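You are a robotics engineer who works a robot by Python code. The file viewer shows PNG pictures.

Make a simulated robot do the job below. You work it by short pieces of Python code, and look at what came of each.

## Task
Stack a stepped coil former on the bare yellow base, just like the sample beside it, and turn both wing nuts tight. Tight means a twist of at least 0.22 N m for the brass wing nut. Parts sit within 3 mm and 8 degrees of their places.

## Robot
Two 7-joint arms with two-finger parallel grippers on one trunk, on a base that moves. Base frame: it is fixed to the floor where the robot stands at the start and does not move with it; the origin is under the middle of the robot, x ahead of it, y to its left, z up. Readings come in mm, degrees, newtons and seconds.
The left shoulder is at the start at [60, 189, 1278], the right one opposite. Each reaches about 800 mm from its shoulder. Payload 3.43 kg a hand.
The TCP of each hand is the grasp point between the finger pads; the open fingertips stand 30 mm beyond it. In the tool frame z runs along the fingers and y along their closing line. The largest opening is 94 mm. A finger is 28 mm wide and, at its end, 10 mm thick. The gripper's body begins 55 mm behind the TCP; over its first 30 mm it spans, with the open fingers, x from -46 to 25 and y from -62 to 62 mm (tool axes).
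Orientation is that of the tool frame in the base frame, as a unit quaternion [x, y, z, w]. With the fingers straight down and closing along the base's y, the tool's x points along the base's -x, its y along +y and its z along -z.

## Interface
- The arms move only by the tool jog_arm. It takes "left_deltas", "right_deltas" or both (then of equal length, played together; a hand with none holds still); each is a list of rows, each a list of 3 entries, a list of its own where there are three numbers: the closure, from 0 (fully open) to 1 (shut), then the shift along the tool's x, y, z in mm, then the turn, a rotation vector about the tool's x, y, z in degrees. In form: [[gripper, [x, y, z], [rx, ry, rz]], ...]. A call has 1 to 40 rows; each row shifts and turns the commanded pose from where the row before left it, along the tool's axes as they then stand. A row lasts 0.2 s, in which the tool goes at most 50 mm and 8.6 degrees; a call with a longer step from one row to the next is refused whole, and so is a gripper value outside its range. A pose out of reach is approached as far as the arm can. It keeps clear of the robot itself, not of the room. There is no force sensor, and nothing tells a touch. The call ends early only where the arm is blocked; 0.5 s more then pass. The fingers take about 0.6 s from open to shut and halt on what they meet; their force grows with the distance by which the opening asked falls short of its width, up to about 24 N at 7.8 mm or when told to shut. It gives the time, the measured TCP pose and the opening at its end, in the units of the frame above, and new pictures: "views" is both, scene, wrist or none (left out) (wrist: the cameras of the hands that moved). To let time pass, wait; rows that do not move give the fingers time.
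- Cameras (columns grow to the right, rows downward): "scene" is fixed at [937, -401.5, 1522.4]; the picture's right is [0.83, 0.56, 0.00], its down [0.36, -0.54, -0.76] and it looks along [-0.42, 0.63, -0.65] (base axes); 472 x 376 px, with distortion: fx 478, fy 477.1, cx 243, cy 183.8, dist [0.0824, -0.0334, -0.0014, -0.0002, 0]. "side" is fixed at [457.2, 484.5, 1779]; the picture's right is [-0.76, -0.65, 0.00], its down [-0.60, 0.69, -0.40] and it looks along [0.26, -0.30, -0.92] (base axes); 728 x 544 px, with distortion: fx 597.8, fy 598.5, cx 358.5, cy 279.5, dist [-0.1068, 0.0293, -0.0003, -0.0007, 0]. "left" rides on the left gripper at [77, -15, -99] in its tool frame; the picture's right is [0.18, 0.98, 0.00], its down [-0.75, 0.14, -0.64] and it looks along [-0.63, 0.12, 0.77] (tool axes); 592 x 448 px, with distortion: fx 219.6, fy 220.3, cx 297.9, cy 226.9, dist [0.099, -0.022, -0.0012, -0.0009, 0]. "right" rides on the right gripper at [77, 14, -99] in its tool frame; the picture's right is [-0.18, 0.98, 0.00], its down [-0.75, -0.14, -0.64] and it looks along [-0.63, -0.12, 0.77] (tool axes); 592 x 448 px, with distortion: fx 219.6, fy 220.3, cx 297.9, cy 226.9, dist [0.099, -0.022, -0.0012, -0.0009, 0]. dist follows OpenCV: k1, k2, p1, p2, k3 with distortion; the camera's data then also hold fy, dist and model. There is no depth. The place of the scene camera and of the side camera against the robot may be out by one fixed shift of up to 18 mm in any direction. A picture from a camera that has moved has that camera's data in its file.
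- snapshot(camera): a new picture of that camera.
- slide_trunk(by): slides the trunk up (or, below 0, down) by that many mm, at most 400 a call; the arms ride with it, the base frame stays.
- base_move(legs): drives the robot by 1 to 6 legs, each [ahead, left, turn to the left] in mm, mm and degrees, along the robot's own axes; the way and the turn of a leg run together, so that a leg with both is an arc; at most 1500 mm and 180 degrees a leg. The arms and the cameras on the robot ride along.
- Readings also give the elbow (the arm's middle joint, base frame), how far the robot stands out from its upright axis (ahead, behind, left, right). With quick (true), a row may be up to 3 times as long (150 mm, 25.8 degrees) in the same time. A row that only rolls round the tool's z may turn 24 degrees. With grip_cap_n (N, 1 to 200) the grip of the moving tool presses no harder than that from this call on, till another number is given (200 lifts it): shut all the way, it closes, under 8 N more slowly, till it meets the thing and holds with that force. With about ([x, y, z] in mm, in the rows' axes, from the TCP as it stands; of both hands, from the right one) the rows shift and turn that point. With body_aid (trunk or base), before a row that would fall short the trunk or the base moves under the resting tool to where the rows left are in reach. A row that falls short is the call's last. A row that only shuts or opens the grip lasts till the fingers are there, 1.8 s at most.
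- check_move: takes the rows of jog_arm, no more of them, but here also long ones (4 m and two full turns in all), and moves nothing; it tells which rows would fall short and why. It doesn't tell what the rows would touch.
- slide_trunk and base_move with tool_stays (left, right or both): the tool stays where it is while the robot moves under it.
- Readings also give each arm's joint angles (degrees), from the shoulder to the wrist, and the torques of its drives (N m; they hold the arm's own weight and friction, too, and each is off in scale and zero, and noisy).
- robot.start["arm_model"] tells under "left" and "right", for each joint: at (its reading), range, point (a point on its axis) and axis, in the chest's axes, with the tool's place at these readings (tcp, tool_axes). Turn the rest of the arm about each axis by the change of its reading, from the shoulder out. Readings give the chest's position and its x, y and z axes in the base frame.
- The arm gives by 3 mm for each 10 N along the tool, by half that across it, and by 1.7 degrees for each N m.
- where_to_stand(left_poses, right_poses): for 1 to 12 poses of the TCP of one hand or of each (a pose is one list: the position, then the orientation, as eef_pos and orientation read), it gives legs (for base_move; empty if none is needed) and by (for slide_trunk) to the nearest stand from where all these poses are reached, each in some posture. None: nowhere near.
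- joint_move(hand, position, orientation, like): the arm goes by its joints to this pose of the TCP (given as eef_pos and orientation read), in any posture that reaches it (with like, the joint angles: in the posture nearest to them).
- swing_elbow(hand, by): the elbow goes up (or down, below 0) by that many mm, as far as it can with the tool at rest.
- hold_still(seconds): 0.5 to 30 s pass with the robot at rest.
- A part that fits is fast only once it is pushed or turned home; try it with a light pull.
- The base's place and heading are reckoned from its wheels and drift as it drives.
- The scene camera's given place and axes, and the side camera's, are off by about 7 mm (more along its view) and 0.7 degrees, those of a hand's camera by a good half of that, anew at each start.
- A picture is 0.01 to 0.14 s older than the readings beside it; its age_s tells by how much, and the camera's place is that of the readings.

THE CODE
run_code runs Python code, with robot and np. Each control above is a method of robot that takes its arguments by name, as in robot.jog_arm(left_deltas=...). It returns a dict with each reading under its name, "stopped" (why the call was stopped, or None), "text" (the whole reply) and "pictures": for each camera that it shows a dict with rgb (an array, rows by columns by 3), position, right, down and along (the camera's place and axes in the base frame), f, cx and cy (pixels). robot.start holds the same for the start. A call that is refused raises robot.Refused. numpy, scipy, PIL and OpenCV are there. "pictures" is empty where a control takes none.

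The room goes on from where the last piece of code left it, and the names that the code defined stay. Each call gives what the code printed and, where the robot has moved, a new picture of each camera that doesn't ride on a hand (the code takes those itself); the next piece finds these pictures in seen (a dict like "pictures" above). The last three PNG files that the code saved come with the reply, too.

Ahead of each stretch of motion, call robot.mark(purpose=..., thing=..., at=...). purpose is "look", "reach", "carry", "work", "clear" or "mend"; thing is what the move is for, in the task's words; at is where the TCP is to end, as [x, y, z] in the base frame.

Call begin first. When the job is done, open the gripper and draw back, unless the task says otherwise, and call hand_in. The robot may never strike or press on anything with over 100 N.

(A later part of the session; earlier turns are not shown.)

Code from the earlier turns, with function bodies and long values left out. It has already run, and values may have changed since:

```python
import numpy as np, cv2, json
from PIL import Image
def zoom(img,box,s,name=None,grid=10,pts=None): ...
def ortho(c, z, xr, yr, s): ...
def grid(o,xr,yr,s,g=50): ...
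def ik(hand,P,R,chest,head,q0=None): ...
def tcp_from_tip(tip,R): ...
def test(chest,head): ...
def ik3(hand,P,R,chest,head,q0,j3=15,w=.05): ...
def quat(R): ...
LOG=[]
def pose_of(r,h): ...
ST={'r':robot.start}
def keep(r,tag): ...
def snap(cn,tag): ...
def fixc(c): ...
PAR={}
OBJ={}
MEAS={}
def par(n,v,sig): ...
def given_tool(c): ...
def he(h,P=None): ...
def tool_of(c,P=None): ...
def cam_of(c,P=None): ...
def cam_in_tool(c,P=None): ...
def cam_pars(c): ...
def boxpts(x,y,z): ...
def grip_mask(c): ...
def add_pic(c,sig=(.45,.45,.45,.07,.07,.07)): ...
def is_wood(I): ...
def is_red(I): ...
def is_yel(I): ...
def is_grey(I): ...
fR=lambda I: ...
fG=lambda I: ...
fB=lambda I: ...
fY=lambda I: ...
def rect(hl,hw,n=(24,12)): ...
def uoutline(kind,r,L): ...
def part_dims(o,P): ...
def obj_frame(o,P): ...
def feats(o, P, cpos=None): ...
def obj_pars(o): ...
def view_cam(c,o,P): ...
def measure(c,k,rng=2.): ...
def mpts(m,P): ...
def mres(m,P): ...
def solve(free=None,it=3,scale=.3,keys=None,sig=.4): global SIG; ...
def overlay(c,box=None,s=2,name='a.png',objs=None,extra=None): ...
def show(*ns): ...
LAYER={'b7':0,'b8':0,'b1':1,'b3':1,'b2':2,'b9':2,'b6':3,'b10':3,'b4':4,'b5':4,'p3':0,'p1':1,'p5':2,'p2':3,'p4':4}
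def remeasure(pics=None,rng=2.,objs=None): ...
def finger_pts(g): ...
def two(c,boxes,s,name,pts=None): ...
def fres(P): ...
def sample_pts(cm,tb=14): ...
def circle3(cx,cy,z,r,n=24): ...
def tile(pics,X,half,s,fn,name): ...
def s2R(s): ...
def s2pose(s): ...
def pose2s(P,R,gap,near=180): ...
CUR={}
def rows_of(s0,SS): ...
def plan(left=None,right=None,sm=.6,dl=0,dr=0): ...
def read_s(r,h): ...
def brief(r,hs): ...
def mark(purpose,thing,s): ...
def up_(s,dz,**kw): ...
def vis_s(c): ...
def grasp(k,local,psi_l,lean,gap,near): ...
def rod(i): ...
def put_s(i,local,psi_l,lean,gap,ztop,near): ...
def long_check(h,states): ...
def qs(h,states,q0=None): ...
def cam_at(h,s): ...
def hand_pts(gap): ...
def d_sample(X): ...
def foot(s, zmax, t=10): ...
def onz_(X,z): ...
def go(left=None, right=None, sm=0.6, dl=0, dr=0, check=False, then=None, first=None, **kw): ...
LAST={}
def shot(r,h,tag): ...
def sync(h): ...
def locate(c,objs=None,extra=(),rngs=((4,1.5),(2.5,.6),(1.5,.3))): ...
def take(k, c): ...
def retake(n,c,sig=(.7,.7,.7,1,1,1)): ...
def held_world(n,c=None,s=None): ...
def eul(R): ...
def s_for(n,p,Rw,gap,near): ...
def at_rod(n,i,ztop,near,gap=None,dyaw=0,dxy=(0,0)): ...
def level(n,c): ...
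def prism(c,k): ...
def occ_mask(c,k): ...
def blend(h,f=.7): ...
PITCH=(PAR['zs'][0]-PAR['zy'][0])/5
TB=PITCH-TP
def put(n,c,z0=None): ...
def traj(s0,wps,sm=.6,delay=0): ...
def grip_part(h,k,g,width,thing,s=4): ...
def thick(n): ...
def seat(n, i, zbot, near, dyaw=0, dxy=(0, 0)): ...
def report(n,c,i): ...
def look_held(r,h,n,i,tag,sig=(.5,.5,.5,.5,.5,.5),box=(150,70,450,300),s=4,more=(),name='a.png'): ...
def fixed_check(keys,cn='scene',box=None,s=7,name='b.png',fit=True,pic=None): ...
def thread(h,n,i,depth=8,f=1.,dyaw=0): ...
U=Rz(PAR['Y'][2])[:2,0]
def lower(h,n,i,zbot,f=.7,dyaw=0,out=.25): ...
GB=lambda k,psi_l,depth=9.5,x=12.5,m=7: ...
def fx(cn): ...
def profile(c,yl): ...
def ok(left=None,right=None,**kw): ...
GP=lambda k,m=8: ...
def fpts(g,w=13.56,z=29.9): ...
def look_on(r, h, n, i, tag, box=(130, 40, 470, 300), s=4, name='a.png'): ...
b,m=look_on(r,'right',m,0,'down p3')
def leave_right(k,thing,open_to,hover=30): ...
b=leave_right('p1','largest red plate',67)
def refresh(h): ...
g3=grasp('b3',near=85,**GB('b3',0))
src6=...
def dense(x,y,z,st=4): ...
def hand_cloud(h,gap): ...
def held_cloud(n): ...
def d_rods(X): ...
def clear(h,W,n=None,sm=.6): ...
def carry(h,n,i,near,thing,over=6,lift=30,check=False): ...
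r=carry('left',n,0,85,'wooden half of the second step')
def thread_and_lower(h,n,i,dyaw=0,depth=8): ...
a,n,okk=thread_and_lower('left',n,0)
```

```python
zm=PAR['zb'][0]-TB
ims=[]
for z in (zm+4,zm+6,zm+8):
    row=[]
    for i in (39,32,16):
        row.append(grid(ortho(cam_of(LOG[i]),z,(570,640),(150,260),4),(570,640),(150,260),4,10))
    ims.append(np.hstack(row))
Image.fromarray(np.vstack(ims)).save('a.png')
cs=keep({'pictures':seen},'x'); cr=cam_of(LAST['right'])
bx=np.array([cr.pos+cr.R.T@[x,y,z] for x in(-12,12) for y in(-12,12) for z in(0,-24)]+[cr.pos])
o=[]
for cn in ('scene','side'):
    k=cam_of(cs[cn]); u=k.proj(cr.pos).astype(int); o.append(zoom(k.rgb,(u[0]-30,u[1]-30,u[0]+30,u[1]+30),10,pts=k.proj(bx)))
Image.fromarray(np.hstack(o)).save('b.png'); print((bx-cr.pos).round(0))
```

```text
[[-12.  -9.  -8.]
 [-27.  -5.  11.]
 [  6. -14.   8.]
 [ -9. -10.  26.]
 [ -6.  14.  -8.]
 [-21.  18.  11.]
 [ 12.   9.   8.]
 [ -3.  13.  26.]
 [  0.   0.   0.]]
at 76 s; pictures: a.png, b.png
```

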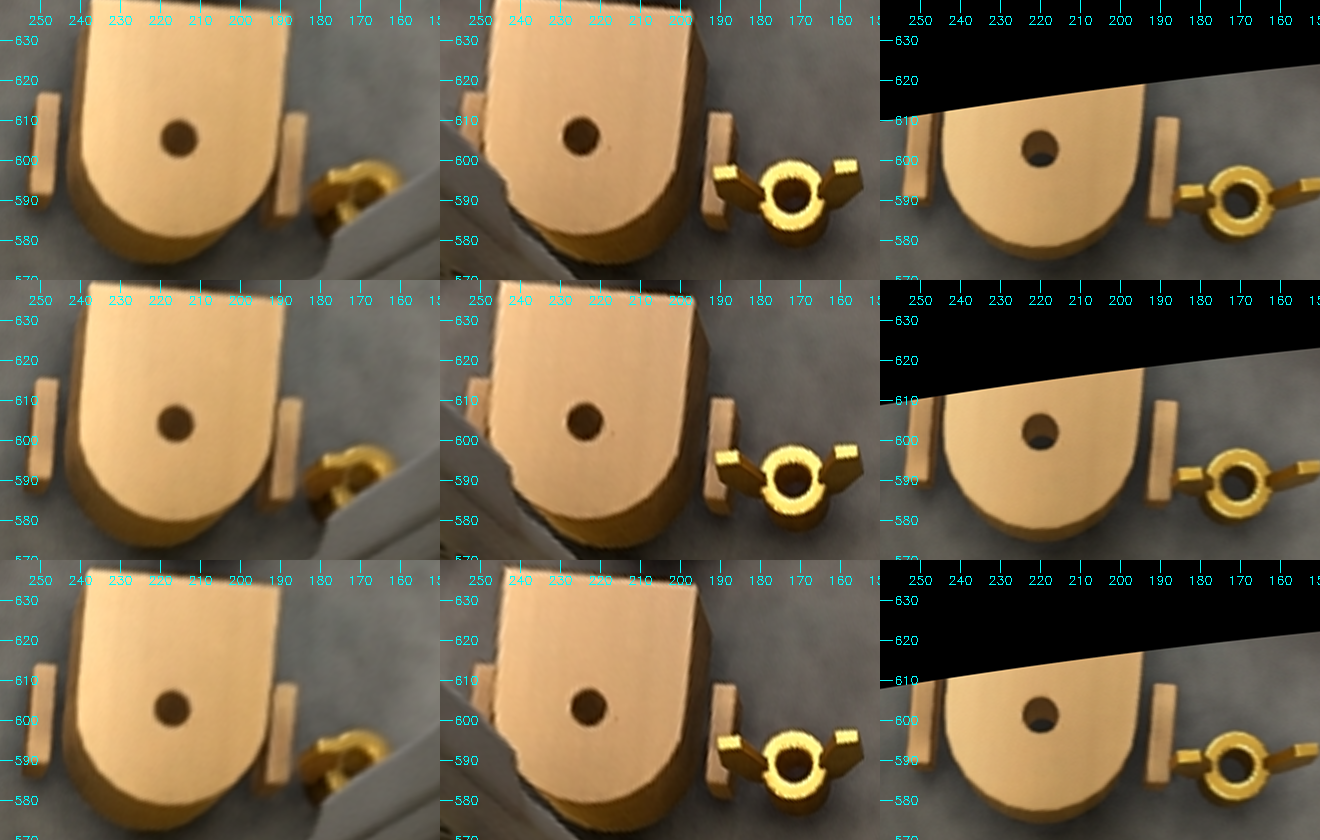

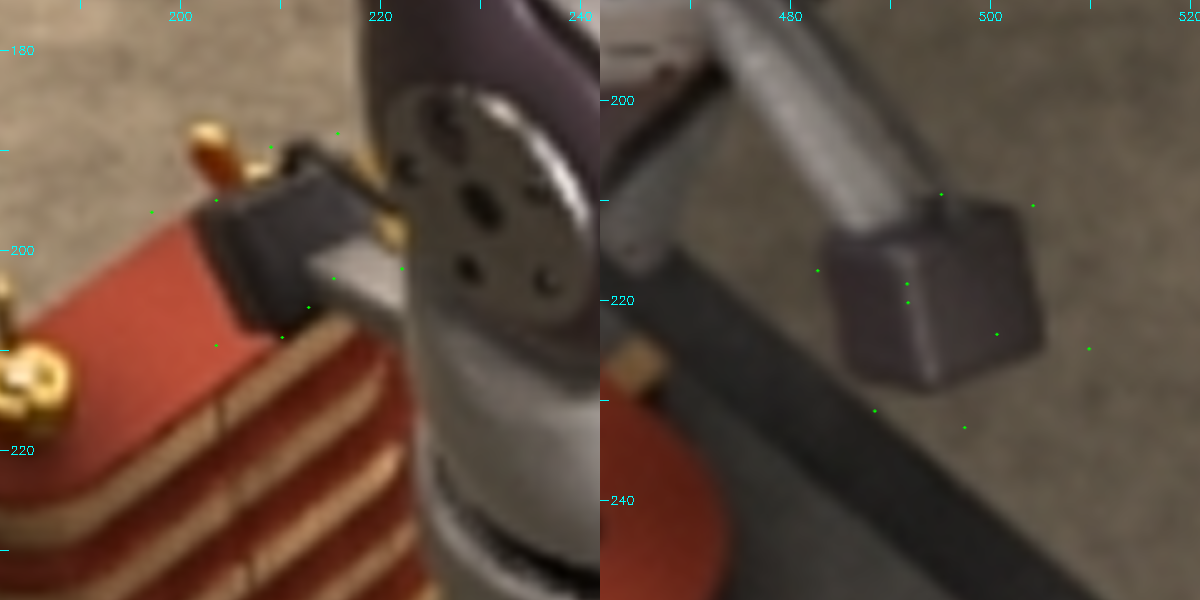

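```python
def leave_left(g,thing,open_to,hover=45,side=False):
    h='left'; blend(h,.7); c0=CUR[h].copy(); c0[6]=open_to; hv=up_(g,hover); CUR[h][6]=open_to
    if side:   # slide off the left rod sideways
        w2=up_(c0,24); w2[:2]+=U*(rod(1)[1]+30-c0[1]); W=[(up_(c0,16),60),(w2,120),(hv,170)]
    else:
        top=c0.copy(); top[2]=PAR['rod'][2]+20; mid=top+(hv-top)*.55; mid[2]=top[2]-4; mid[6]=hv[6]
        W=[(up_(c0,10),60),(top,150),(mid,200),(hv,150)]
    cl=clear(h,W,sm=.4); print('clearance',cl[:,0].round(0),cl[:,1].min().round(0))
    if cl[:,0].min()<min(8,cl[0,0]-.5): raise RuntimeError('too close')
    mark('clear',thing,hv)
    r=go(left=W,first={h:open_to},sm=.4,views='wrist'); c=shot(r,h,'pre'); locate(c); print('hand off',(vis_s(c)-CUR[h])[:6].round(2)); return c
put(n,a)
G1=GB('b1',180,depth=3.6,x=14,m=6.5); g1=grasp('b1',near=175,**G1)
a=leave_left(g1,'wooden half of the second step',53)
overlay(a,None,2,'b.png',extra=cam_of(a).proj(onz_(foot(g1,PAR['zb'][0]),PAR['zb'][0])))
```

```text
clearance [ 6. 13. 19. 22. 22. 22. 22. 23. 26. 25. 24. 21. 19. 19. 18. 18. 18. 17.
 17. 18. 19. 19. 21. 24. 29. 34. 39. 46. 52. 59. 65. 66. 60. 59.] 56.0
t 80.5 left off [ 0.4 -1.2 -0.6  0.1  0.1 -0. ] gap 53.3 q [-30.2, 41.4, 18.1, 92.2, 0.1, 28.1, 25.1] tq [2.29, -14.75, -9.36, -1.77, -0.06, 0.12, 0.19] chest z 1160.4
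pic 42 {'b1': 82, 'b2': 82, 'b6': 12, 'b10': 21, 'b4': 25, 'p1': 60, 'p5': 28, 'p2': 95, 'p4': 95, 'Y': 34, 'SY': 15, 's_b3': 23} (572, 0.123) [ 0.33 -0.04  0.65  0.17 -0.02  0.04] +- [0.04 0.04 0.03 0.02 0.03 0.01]
hand off [ 0.27 -0.92 -0.1   0.16  0.13 -0.08]
at 81 s; pictures: scene, side, b.png
```

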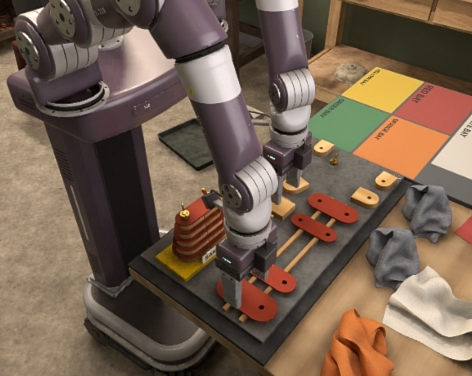

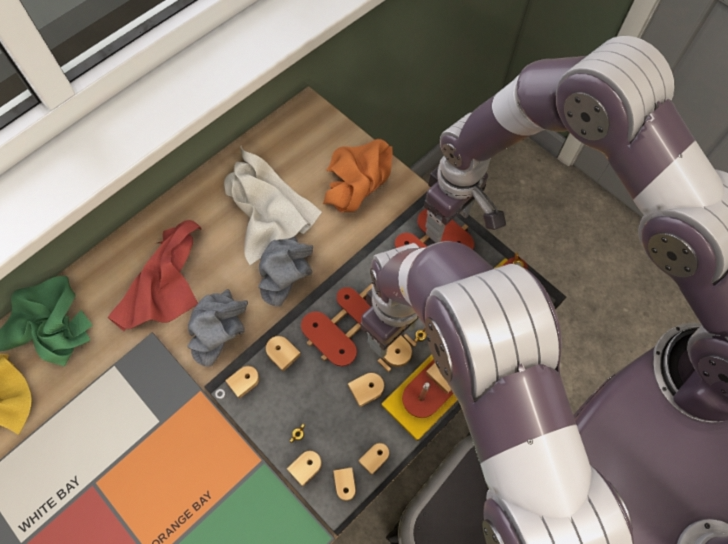

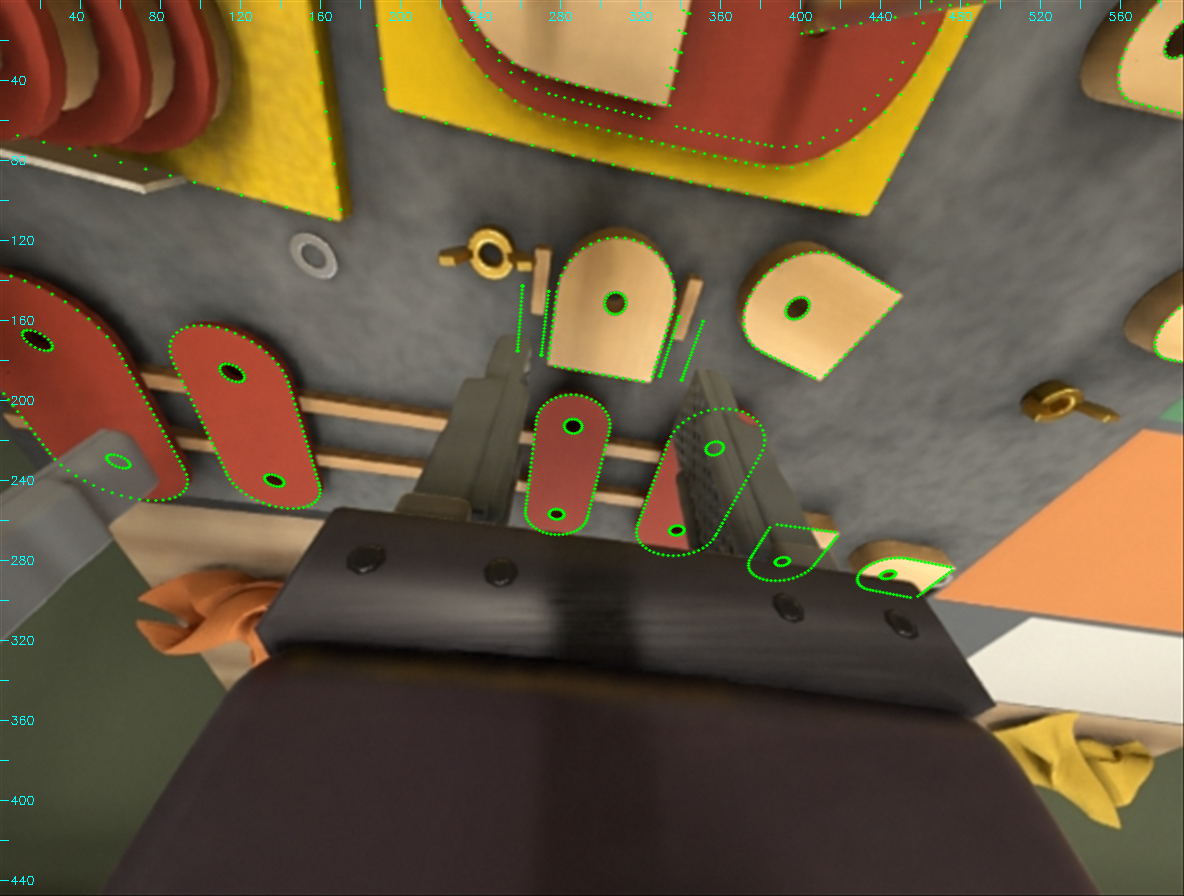

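```python
def check_stack(c,keys):
    locate(c,extra=list(keys),rngs=((2,.5),(1.5,.3)))
    for k in keys:
        i=0 if np.linalg.norm(PAR[k][:2]-rod(0)[:2])<20 else 1
        ref=(rod(0)+rod(1))/2 if OBJ[k]['kind']=='p' else rod(i)
        print(' ',k,(PAR[k][:2]-ref[:2]).round(2),'yaw',round((PAR[k][2]-PAR['Y'][2]+90)%180-90,2),SIG[k].round(2))
check_stack(a,['s_b3'])
a,n=grip_part('left','b1',g1,46,'wooden half of the second step')
p,R=held_world(n,a)
if abs(ST['r']['left_finger_gap']-45.4)<1 and np.abs(eul(R)[1:]).max()<1.5:
    level(n,a); r=carry('left',n,1,85,'wooden half of the second step')
    a,n=look_held(r,'left',n,1,'over rod b1',name='b.png')
```

```text
pic 42 {'b1': 82, 'b2': 82, 'b6': 12, 'b10': 21, 'b4': 25, 'p1': 61, 'p5': 28, 'p2': 95, 'p4': 95, 'Y': 34, 'SY': 15, 's_b3': 23} (573, 0.12) [ 0.3  -0.01  0.64  0.17 -0.03  0.03] +- [0.05 0.05 0.04 0.02 0.03 0.01]
  s_b3 [-0.61 -0.32] yaw -0.14 [0.06 0.1  0.2 ]
t 82.8 left off [-1.1 -0.3  0.6  0.1  0.1  0.1] gap 45.4 q [-30.1, 47.3, 20.1, 89.1, 0.3, 23.5, 24.8] tq [1.51, -14.47, -9.21, -1.93, 0.04, 0.02, 0.2] chest z 1160.4
pic 43 {'b2': 82, 'p1': 30, 'p2': 60, 'p4': 42, 'Y': 34, 'SY': 14, 's_b3': 22, 'h_b1_43': 54} (338, 0.107) [ 0.74  0.19 -0.05 -0.02  0.01  0.05] +- [0.02 0.04 0.05 0.02 0.04 0.02]
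part [599.33 219.85 829.33] [-4.94  0.14 -0.02] was [599.   219.78  -5.12] [829.54] hand off [-0.66 -0.05 -0.13  0.22  0.12  0.17]
via 0.55 clearance rods, sample [14.2 67.4]
t 86.7 left off [ 0.1  0.2 -0.3 -0.4  0.2 -0.2] gap 45.4 q [-34.6, 17.1, 22.2, 114.8, -0.8, 26.0, -59.8] tq [0.68, -10.53, -8.61, -2.16, 0.02, 0.07, 0.25] chest z 1160.4
pic 44 {'b2': 82, 'b9': 27, 'p5': 122, 'p2': 25, 'p4': 122, 'Y': 36, 'R': 20, 'SY': 16, 's_p3': 12, 'h_b1_44': 45} (507, 0.115) [ 0.26 -0.07  0.59 -0.04 -0.01 -0.  ] +- [0.12 0.15 0.19 0.05 0.05 0.02]
  hole-rod1 [0.88 0.94] over tip 5.86 over base 110.19
  ypr [-0.45  0.41  0.09] in hand [13.09  0.32 26.71  0.06  0.2   0.06] hand off [ 0.69  0.81  0.01 -0.38  0.22 -0.15]
at 87 s; pictures: scene, side, a.png, b.png
```

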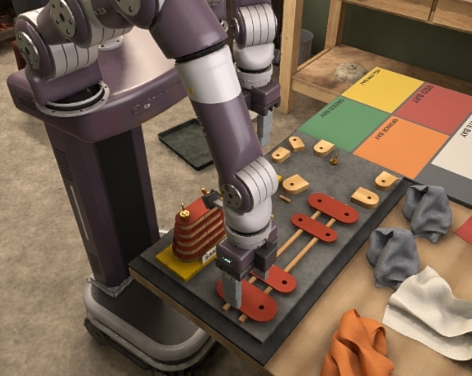

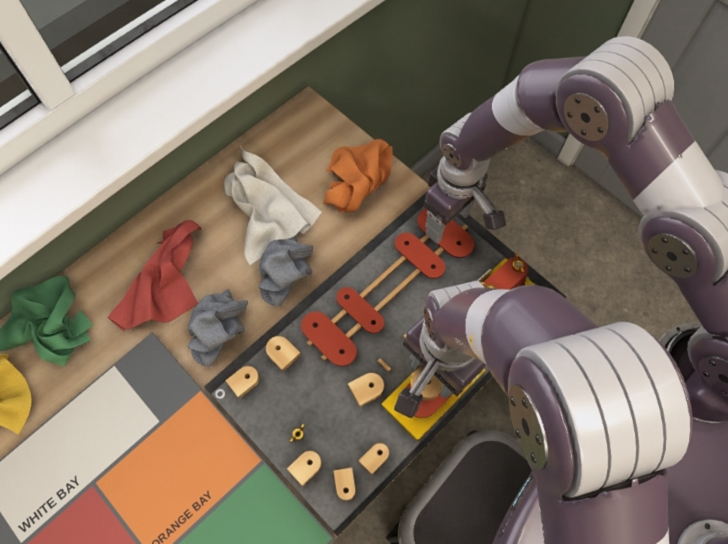

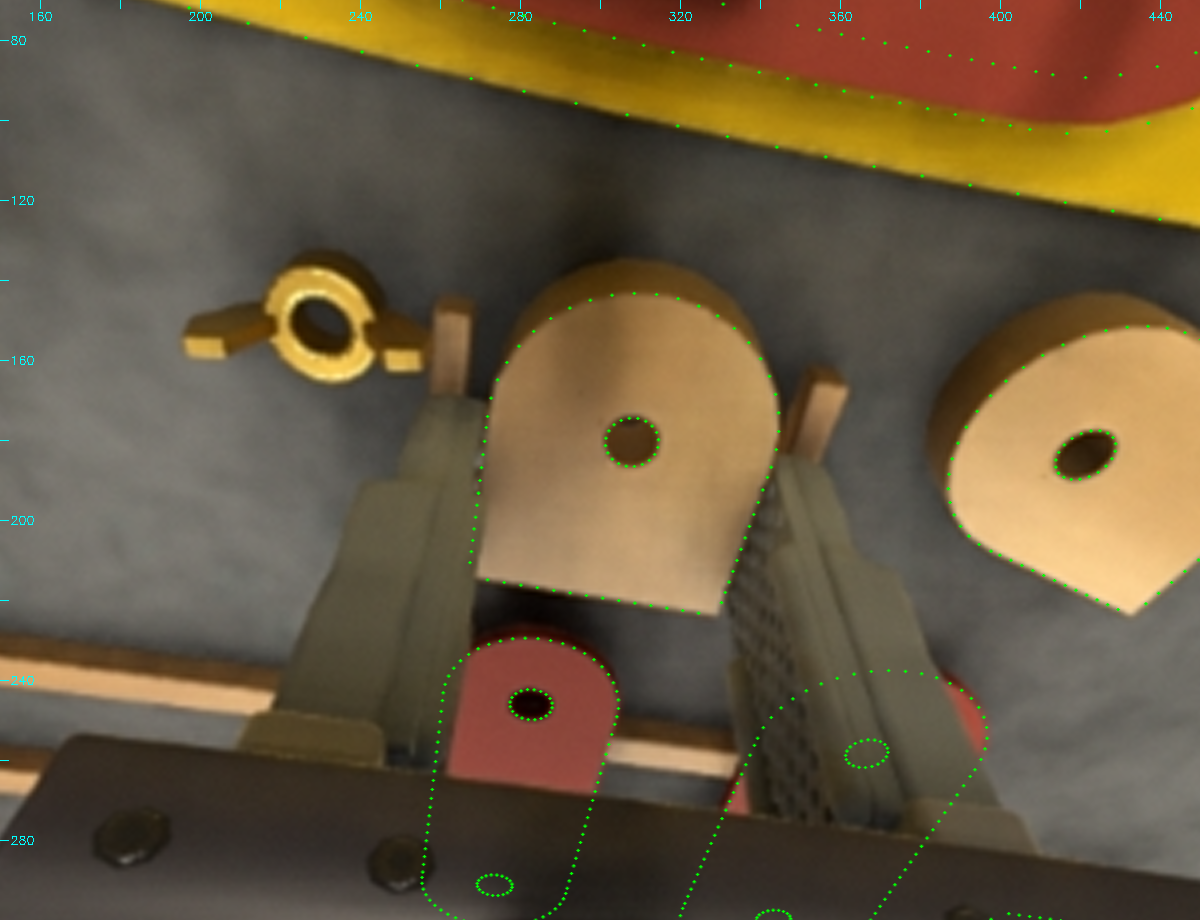

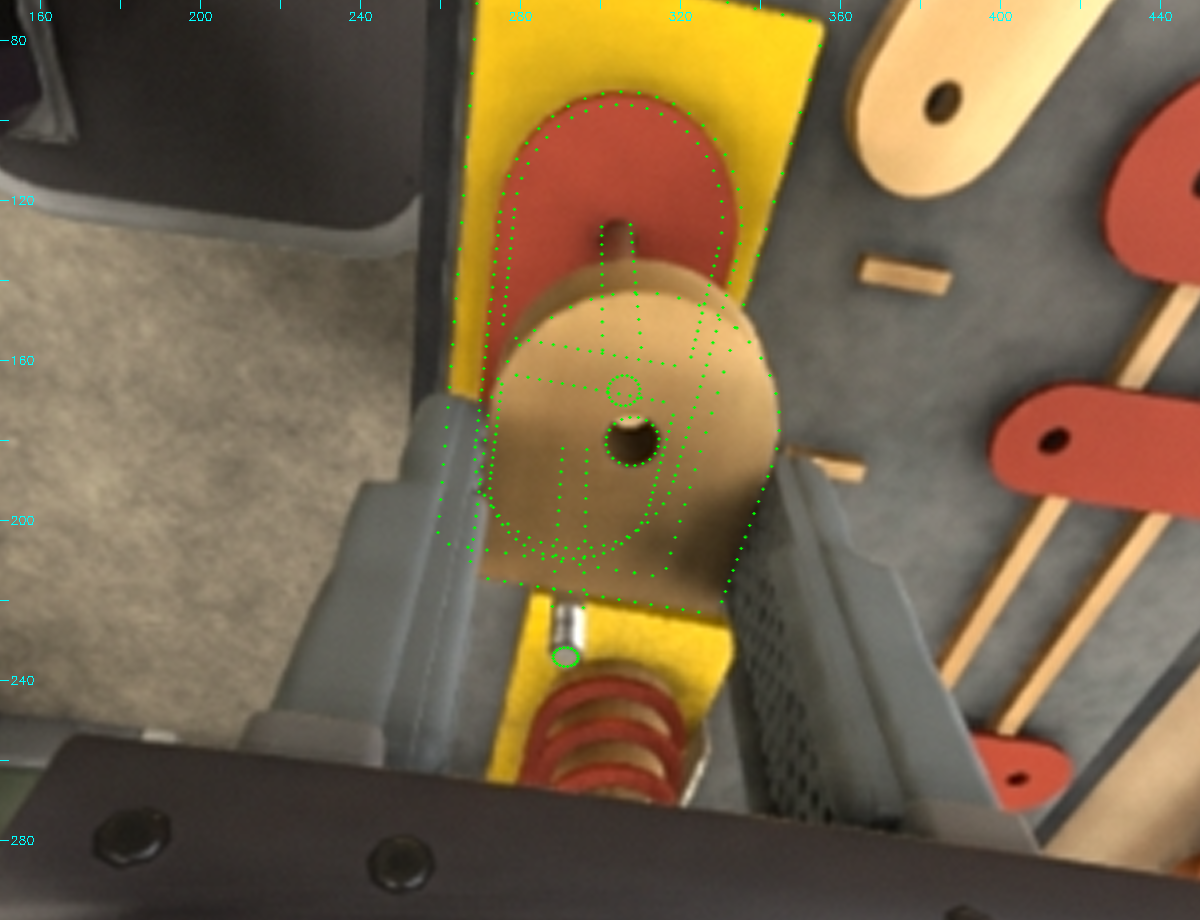

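```python
a,n,okk=thread_and_lower('left',n,1)
```

```text
t 88.6 left off [-0.8 -0.3  0.4 -0.   0.2 -0.4] gap 45.4 q [-34.7, 18.4, 23.5, 114.7, -0.4, 23.1, -59.5] tq [1.5, -10.41, -8.68, -2.15, 0.12, 0.11, 0.13] chest z 1160.4
pic 45 {'b2': 82, 'b9': 17, 'p5': 122, 'p2': 23, 'p4': 124, 'Y': 35, 'SY': 23, 's_p3': 12, 'h_b1_45': 32} (470, 0.113) [ 0.17 -0.3   0.34 -0.08  0.02  0.08] +- [0.12 0.14 0.21 0.05 0.05 0.02]
  hole-rod1 [-0.29 -0.08] over tip -7.0 over base 97.33
  ypr [-0.01  0.01  0.28] in hand [13.08  0.37 26.71  0.08  0.11  0.12] hand off [-0.38 -0.06  0.97  0.05  0.1  -0.3 ]
  outline px [0.13 0.23] 32 shift [-0.01  0.05 -0.    0.02 -0.09  0.06]
t 90.8 left off [ 0.3  0.1  1.1 -0.1  0.1 -0.3] gap 45.4 q [-34.6, 32.1, 24.8, 112.1, -0.7, 10.6, -59.3] tq [1.25, -11.99, -7.9, -0.6, -0.07, 0.07, 0.2] chest z 1160.5
pic 46 {'b2': 82, 'p5': 69, 'p4': 121, 'Y': 30, 's_p3': 9, 's_b3': 9, 'h_b1_46': 29} (349, 0.121) [-0.86 -0.13 -0.29 -0.03  0.03  0.02] +- [0.07 0.08 0.15 0.06 0.04 0.02]
  hole-rod1 [0.12 0.28] over tip -85.16 over base 19.18
  ypr [0.03 0.16 0.22] in hand [13.1   0.34 26.78  0.12  0.29  0.12] hand off [ 0.09 -0.02  0.44  0.03 -0.02 -0.26]
  outline px [0.08 0.18] 29 shift [ 0.02 -0.02  0.07  0.05  0.18 -0.  ]
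  seat should be 18.4
at 91 s; pictures: scene, side, b.png, a.png
```

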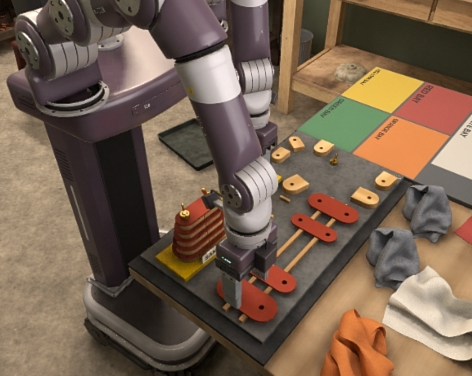

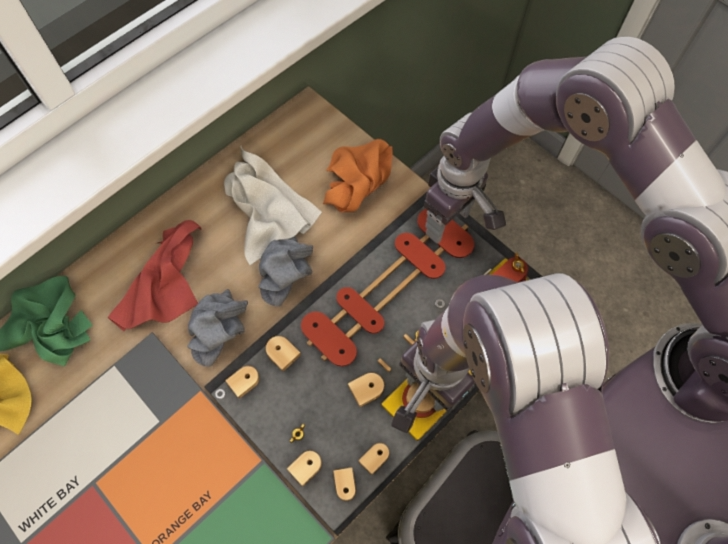

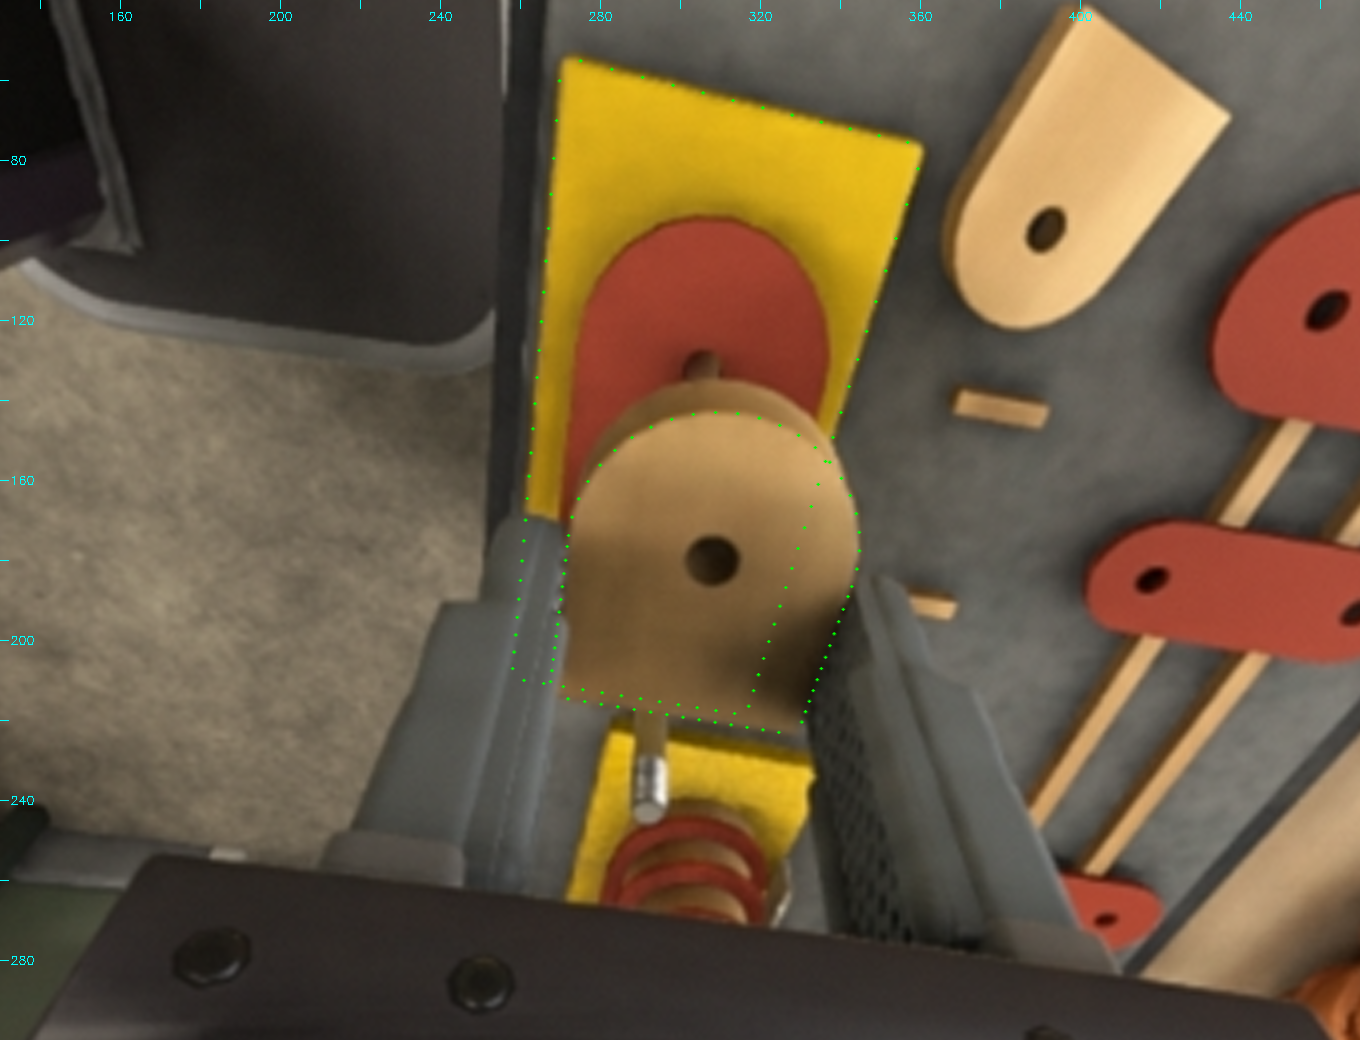

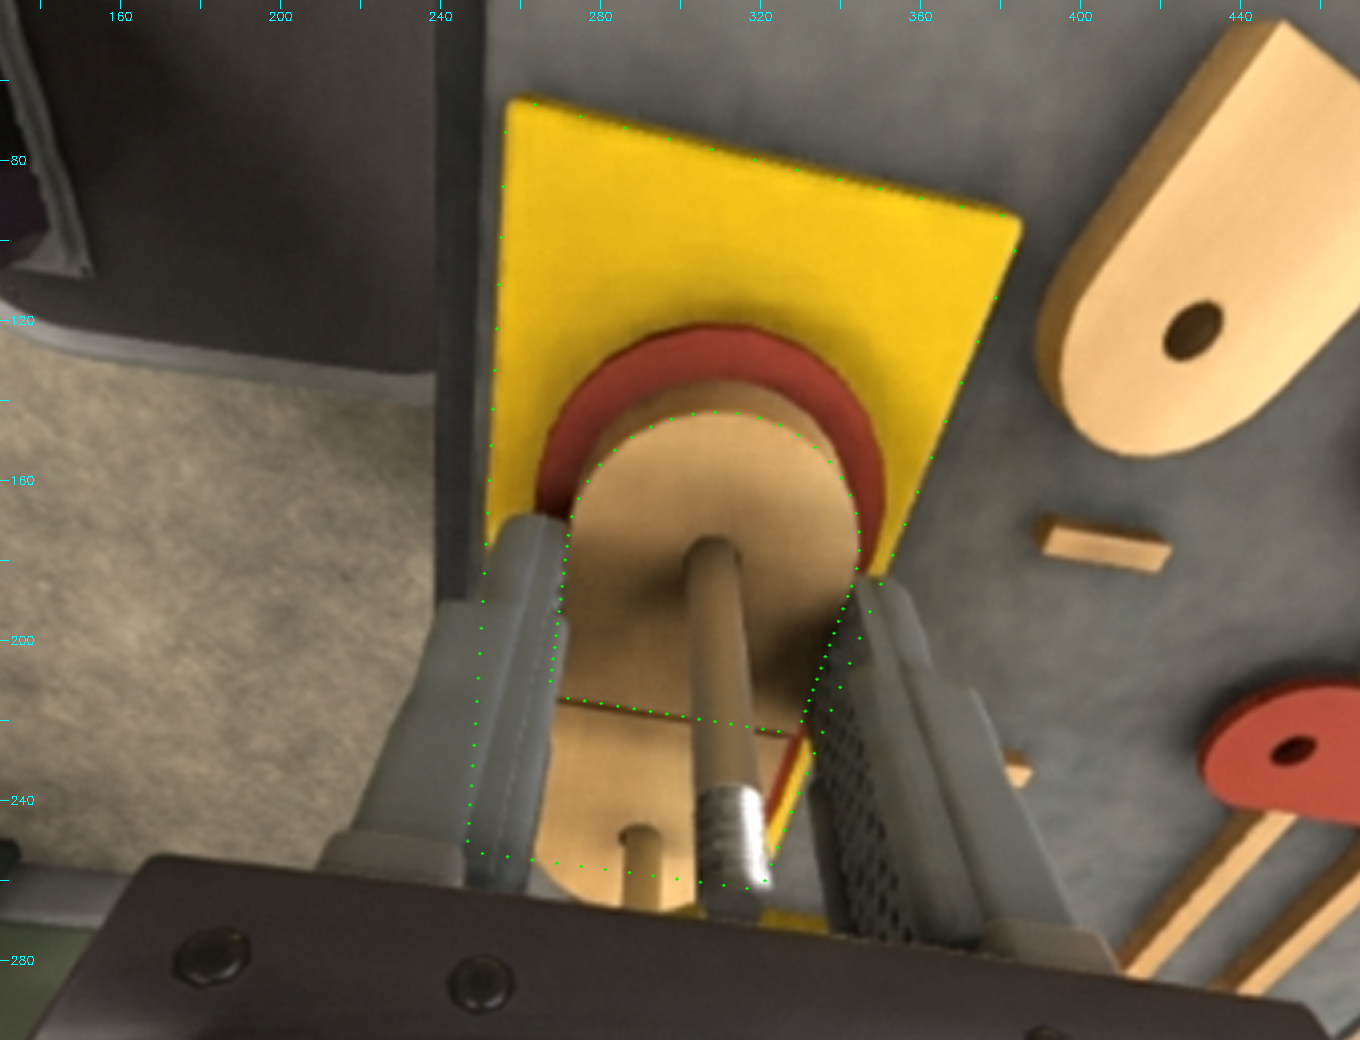

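```python
put(n,a)
g9=grasp('b9',near=175,**GB('b9',0))
def leave_left(g,thing,open_to,hover=45,side=False):
    h='left'; blend(h,.7); c0=CUR[h].copy(); c0[6]=open_to; hv=up_(g,hover); CUR[h][6]=open_to
    if side:   # slide off the left rod sideways
        w2=up_(c0,24); w2[:2]+=U*(rod(1)[1]+36-c0[1]); W=[(up_(c0,16),60),(w2,120),(hv,170)]
    else:
        top=c0.copy(); top[2]=PAR['rod'][2]+20; mid=top+(hv-top)*.55; mid[2]=top[2]-4; mid[6]=hv[6]
        W=[(up_(c0,10),60),(top,150),(mid,200),(hv,150)]
    cl=clear(h,W,sm=.4); print('clearance',cl[:,0].round(0)[:24],cl[:,1].min().round(0))
    if cl[:,0].min()<min(8,cl[0,0]-.5): raise RuntimeError('too close')
    mark('clear',thing,hv)
    r=go(left=W,first={h:open_to},sm=.4,views='wrist'); c=shot(r,h,'pre'); locate(c); print('hand off',(vis_s(c)-CUR[h])[:6].round(2)); return c
a=leave_left(g9,'wooden half of the second step',53,side=True)
overlay(a,None,2,'b.png',extra=cam_of(a).proj(onz_(foot(g9,PAR['zb'][0]),PAR['zb'][0])))
b=refresh('right'); sync('right'); gp=grasp('p1',near=175,**GP('p1')); gp[2]=PAR['zp'][0]-3.0
mark('reach','red plate of the second step',gp)
r=go(right=[(up_(gp,10),60),(gp,25)],views='wrist')
b=shot(r,'right','low p1'); locate(b); print('hand off',(vis_s(b)-gp)[:6].round(2))
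overlay(b,(150,70,450,300),4,'a.png')
```

```text
clearance [ 13.  18.  22.  22.  22.  23.  25.  23.  24.  21.  20.  19.  22.  29.
  34.  39.  46.  53.  59.  65.  73.  81.  91. 101.] 97.0
t 95.4 left off [-1.8 -1.2  0.8  0.1  0.1  0.1] gap 47.3 q [-9.9, 55.5, 9.6, 74.5, 0.1, 40.4, 6.1] tq [1.16, -16.61, -9.97, -2.71, 0.07, 0.02, 0.1] chest z 1159.6
pic 47 {'b9': 82, 'b10': 52, 'p5': 110, 'p4': 83} (327, 0.118) [-0.14 -0.48 -0.08  0.04  0.02  0.01] +- [0.09 0.07 0.07 0.04 0.07 0.02]
hand off [-1.41 -1.09 -0.05  0.17  0.11  0.1 ]
pic 48 {'p1': 127, 'p2': 78, 'p4': 13} (218, 0.159) [ 0.97 -0.06 -0.23 -0.   -0.02 -0.04] +- [0.1  0.08 0.14 0.05 0.07 0.04]
t 96.9 right off [ 0.5  1.5  1.   0.1 -0.1 -0.1] gap 62.1 q [7.8, 58.0, 0.6, 98.3, -0.1, 23.0, -2.9] tq [-0.02, -13.1, -6.77, -2.76, 0.01, 0.01, -0.07] chest z 1159.6
pic 49 {'p1': 126, 'p2': 74} (200, 0.183) [ 0.06 -0.21  0.04 -0.01 -0.01  0.01] +- [0.07 0.06 0.11 0.07 0.07 0.05]
hand off [ 0.16  0.44  1.31  0.12 -0.12 -0.11]
at 97 s; pictures: scene, side, b.png, a.png
```

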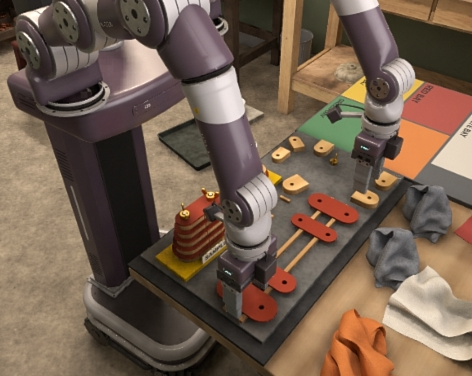

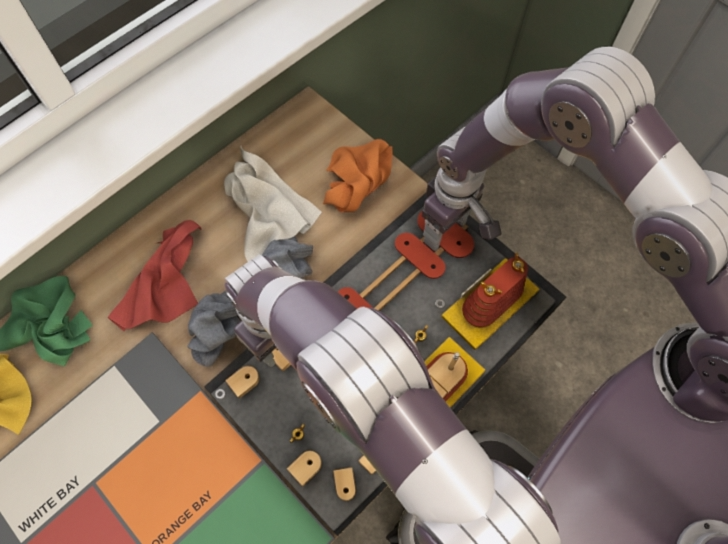

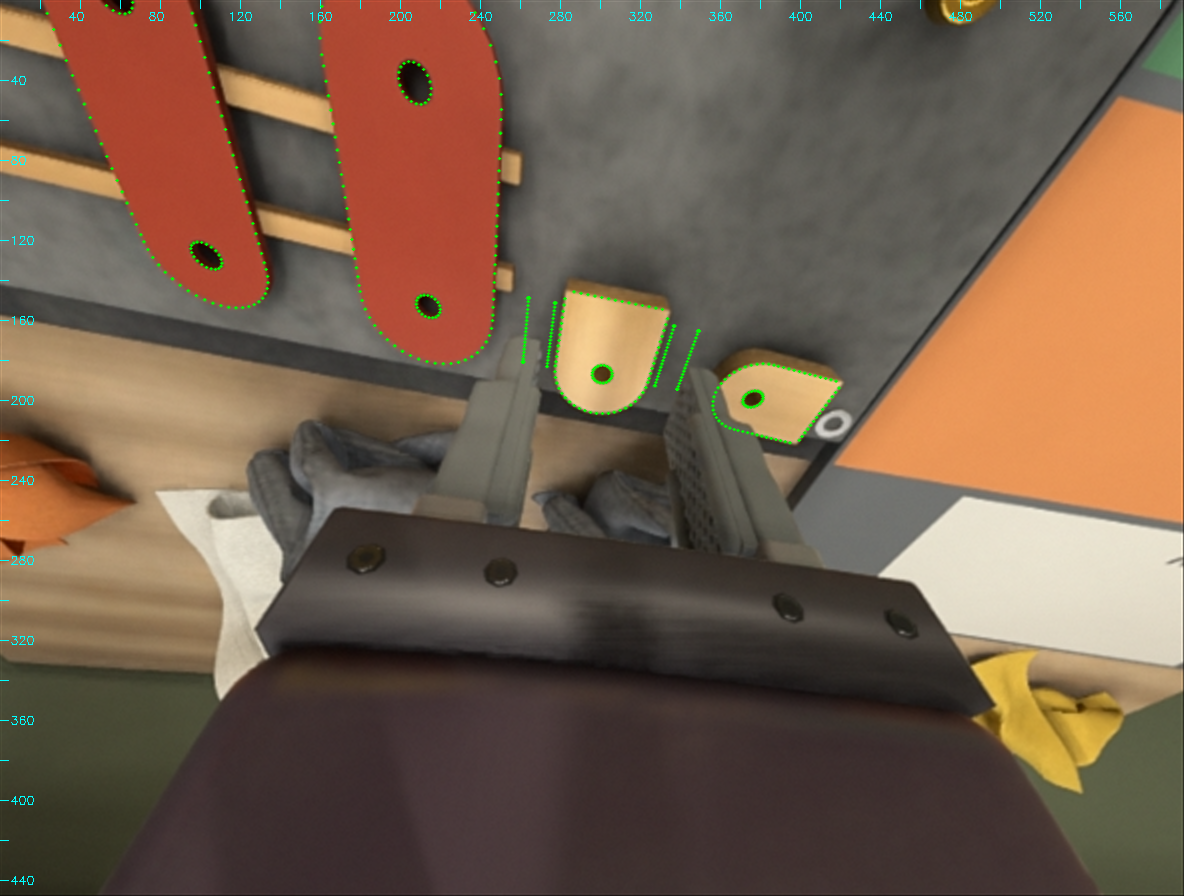

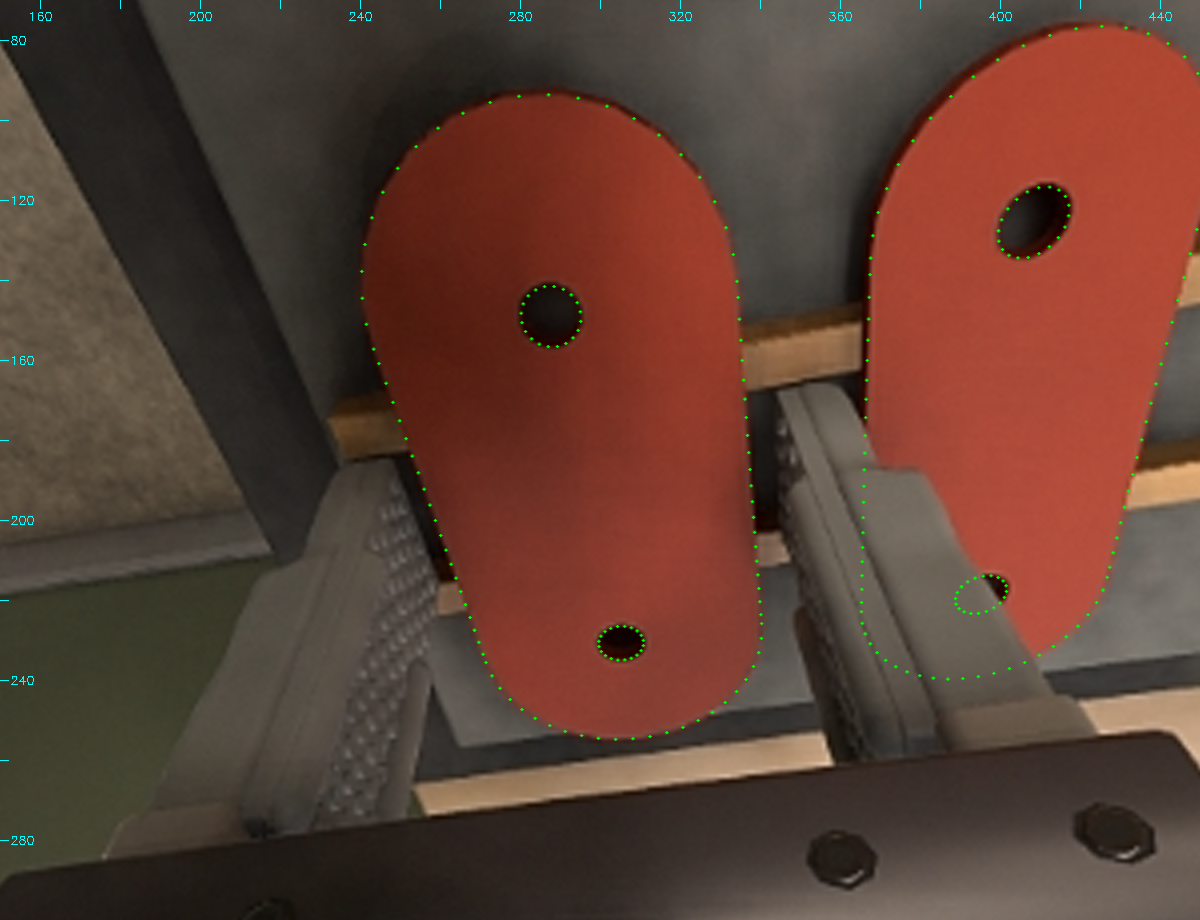

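```python
TIP=2.4
GP=lambda k,m=8:dict(local=(0,0,-4+TIP+.5),psi_l=180,lean=0,gap=2*(30-3*LAYER[k])+m)
t=gp.copy(); t[2]+=1.7; t[1]-=.4
r=go(right=[(t,20)],sm=.2,then={'right':54-9.5},views='wrist')
b=shot(r,'right','grip p1'); m=take('p1',b); locate(b,extra=[m])
p,R=held_world(m,b); print('part',p.round(2),eul(R).round(2),'was',PAR['p1'].round(2),PAR['zp'].round(2),'hand off',(vis_s(b)-t)[:6].round(2),PAR[m].round(2))
if abs(ST['r']['right_finger_gap']-53.2)<1 and np.abs(eul(R)[1:]).max()<1.5:
    level(m,b); r=carry('right',m,0,265,'red plate of the second step')
    b,m=look_held(r,'right',m,0,'over rod p1',name='b.png')
```

```text
t 98.5 right off [-1.   0.  -0.8  0.   0.1 -0.1] gap 52.9 q [7.9, 57.8, 0.6, 98.3, -0.1, 23.2, -3.0] tq [-0.2, -15.13, -8.19, -2.83, -0.16, 0.04, -0.02] chest z 1159.5
pic 50 {'p2': 90, 'h_p1_50': 98} (188, 0.205) [ 0.79 -0.03  0.31  0.   -0.   -0.04] +- [0.14 0.12 0.25 0.08 0.08 0.07]
part [674.93  -8.65 827.9 ] [-4.84  0.21  0.2 ] was [675.27  -7.85  -4.84] [827.57] hand off [-0.54 -0.27  0.39  0.02  0.09 -0.18] [-0.21 -0.11 28.76 -0.2   0.22 -0.04]
via 0.05 clearance rods, sample [15.5 13.3]
t 102.6 right off [ 0.3  2.7 -0.1 -0.5  0.1  0.3] gap 52.9 q [-34.0, 27.3, 6.0, 125.4, -0.7, 21.3, -50.2] tq [0.15, -10.75, -6.71, -2.72, -0.15, -0.03, -0.01] chest z 1159.8
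pic 51 {'b9': 69, 'b5': 9, 'p5': 118, 'p4': 124, 'Y': 30, 'SY': 12, 's_p3': 10, 's_b3': 16, 'h_p1_51': 71} (459, 0.135) [-0.51 -1.   -0.36 -0.06  0.11  0.08] +- [0.14 0.13 0.21 0.05 0.05 0.02]
  hole-rod0 [0.33 1.92] over tip 5.52 over base 109.86
  hole-rod1 [0.75 1.89] over tip 5.23 over base 109.56
  ypr [-0.38  0.26 -0.07] in hand [-3.000e-01 -2.000e-01  2.878e+01  0.000e+00  1.400e-01 -1.000e-02] hand off [ 0.44  1.84 -0.6  -0.38  0.13  0.06]
at 103 s; pictures: scene, side, b.png
```

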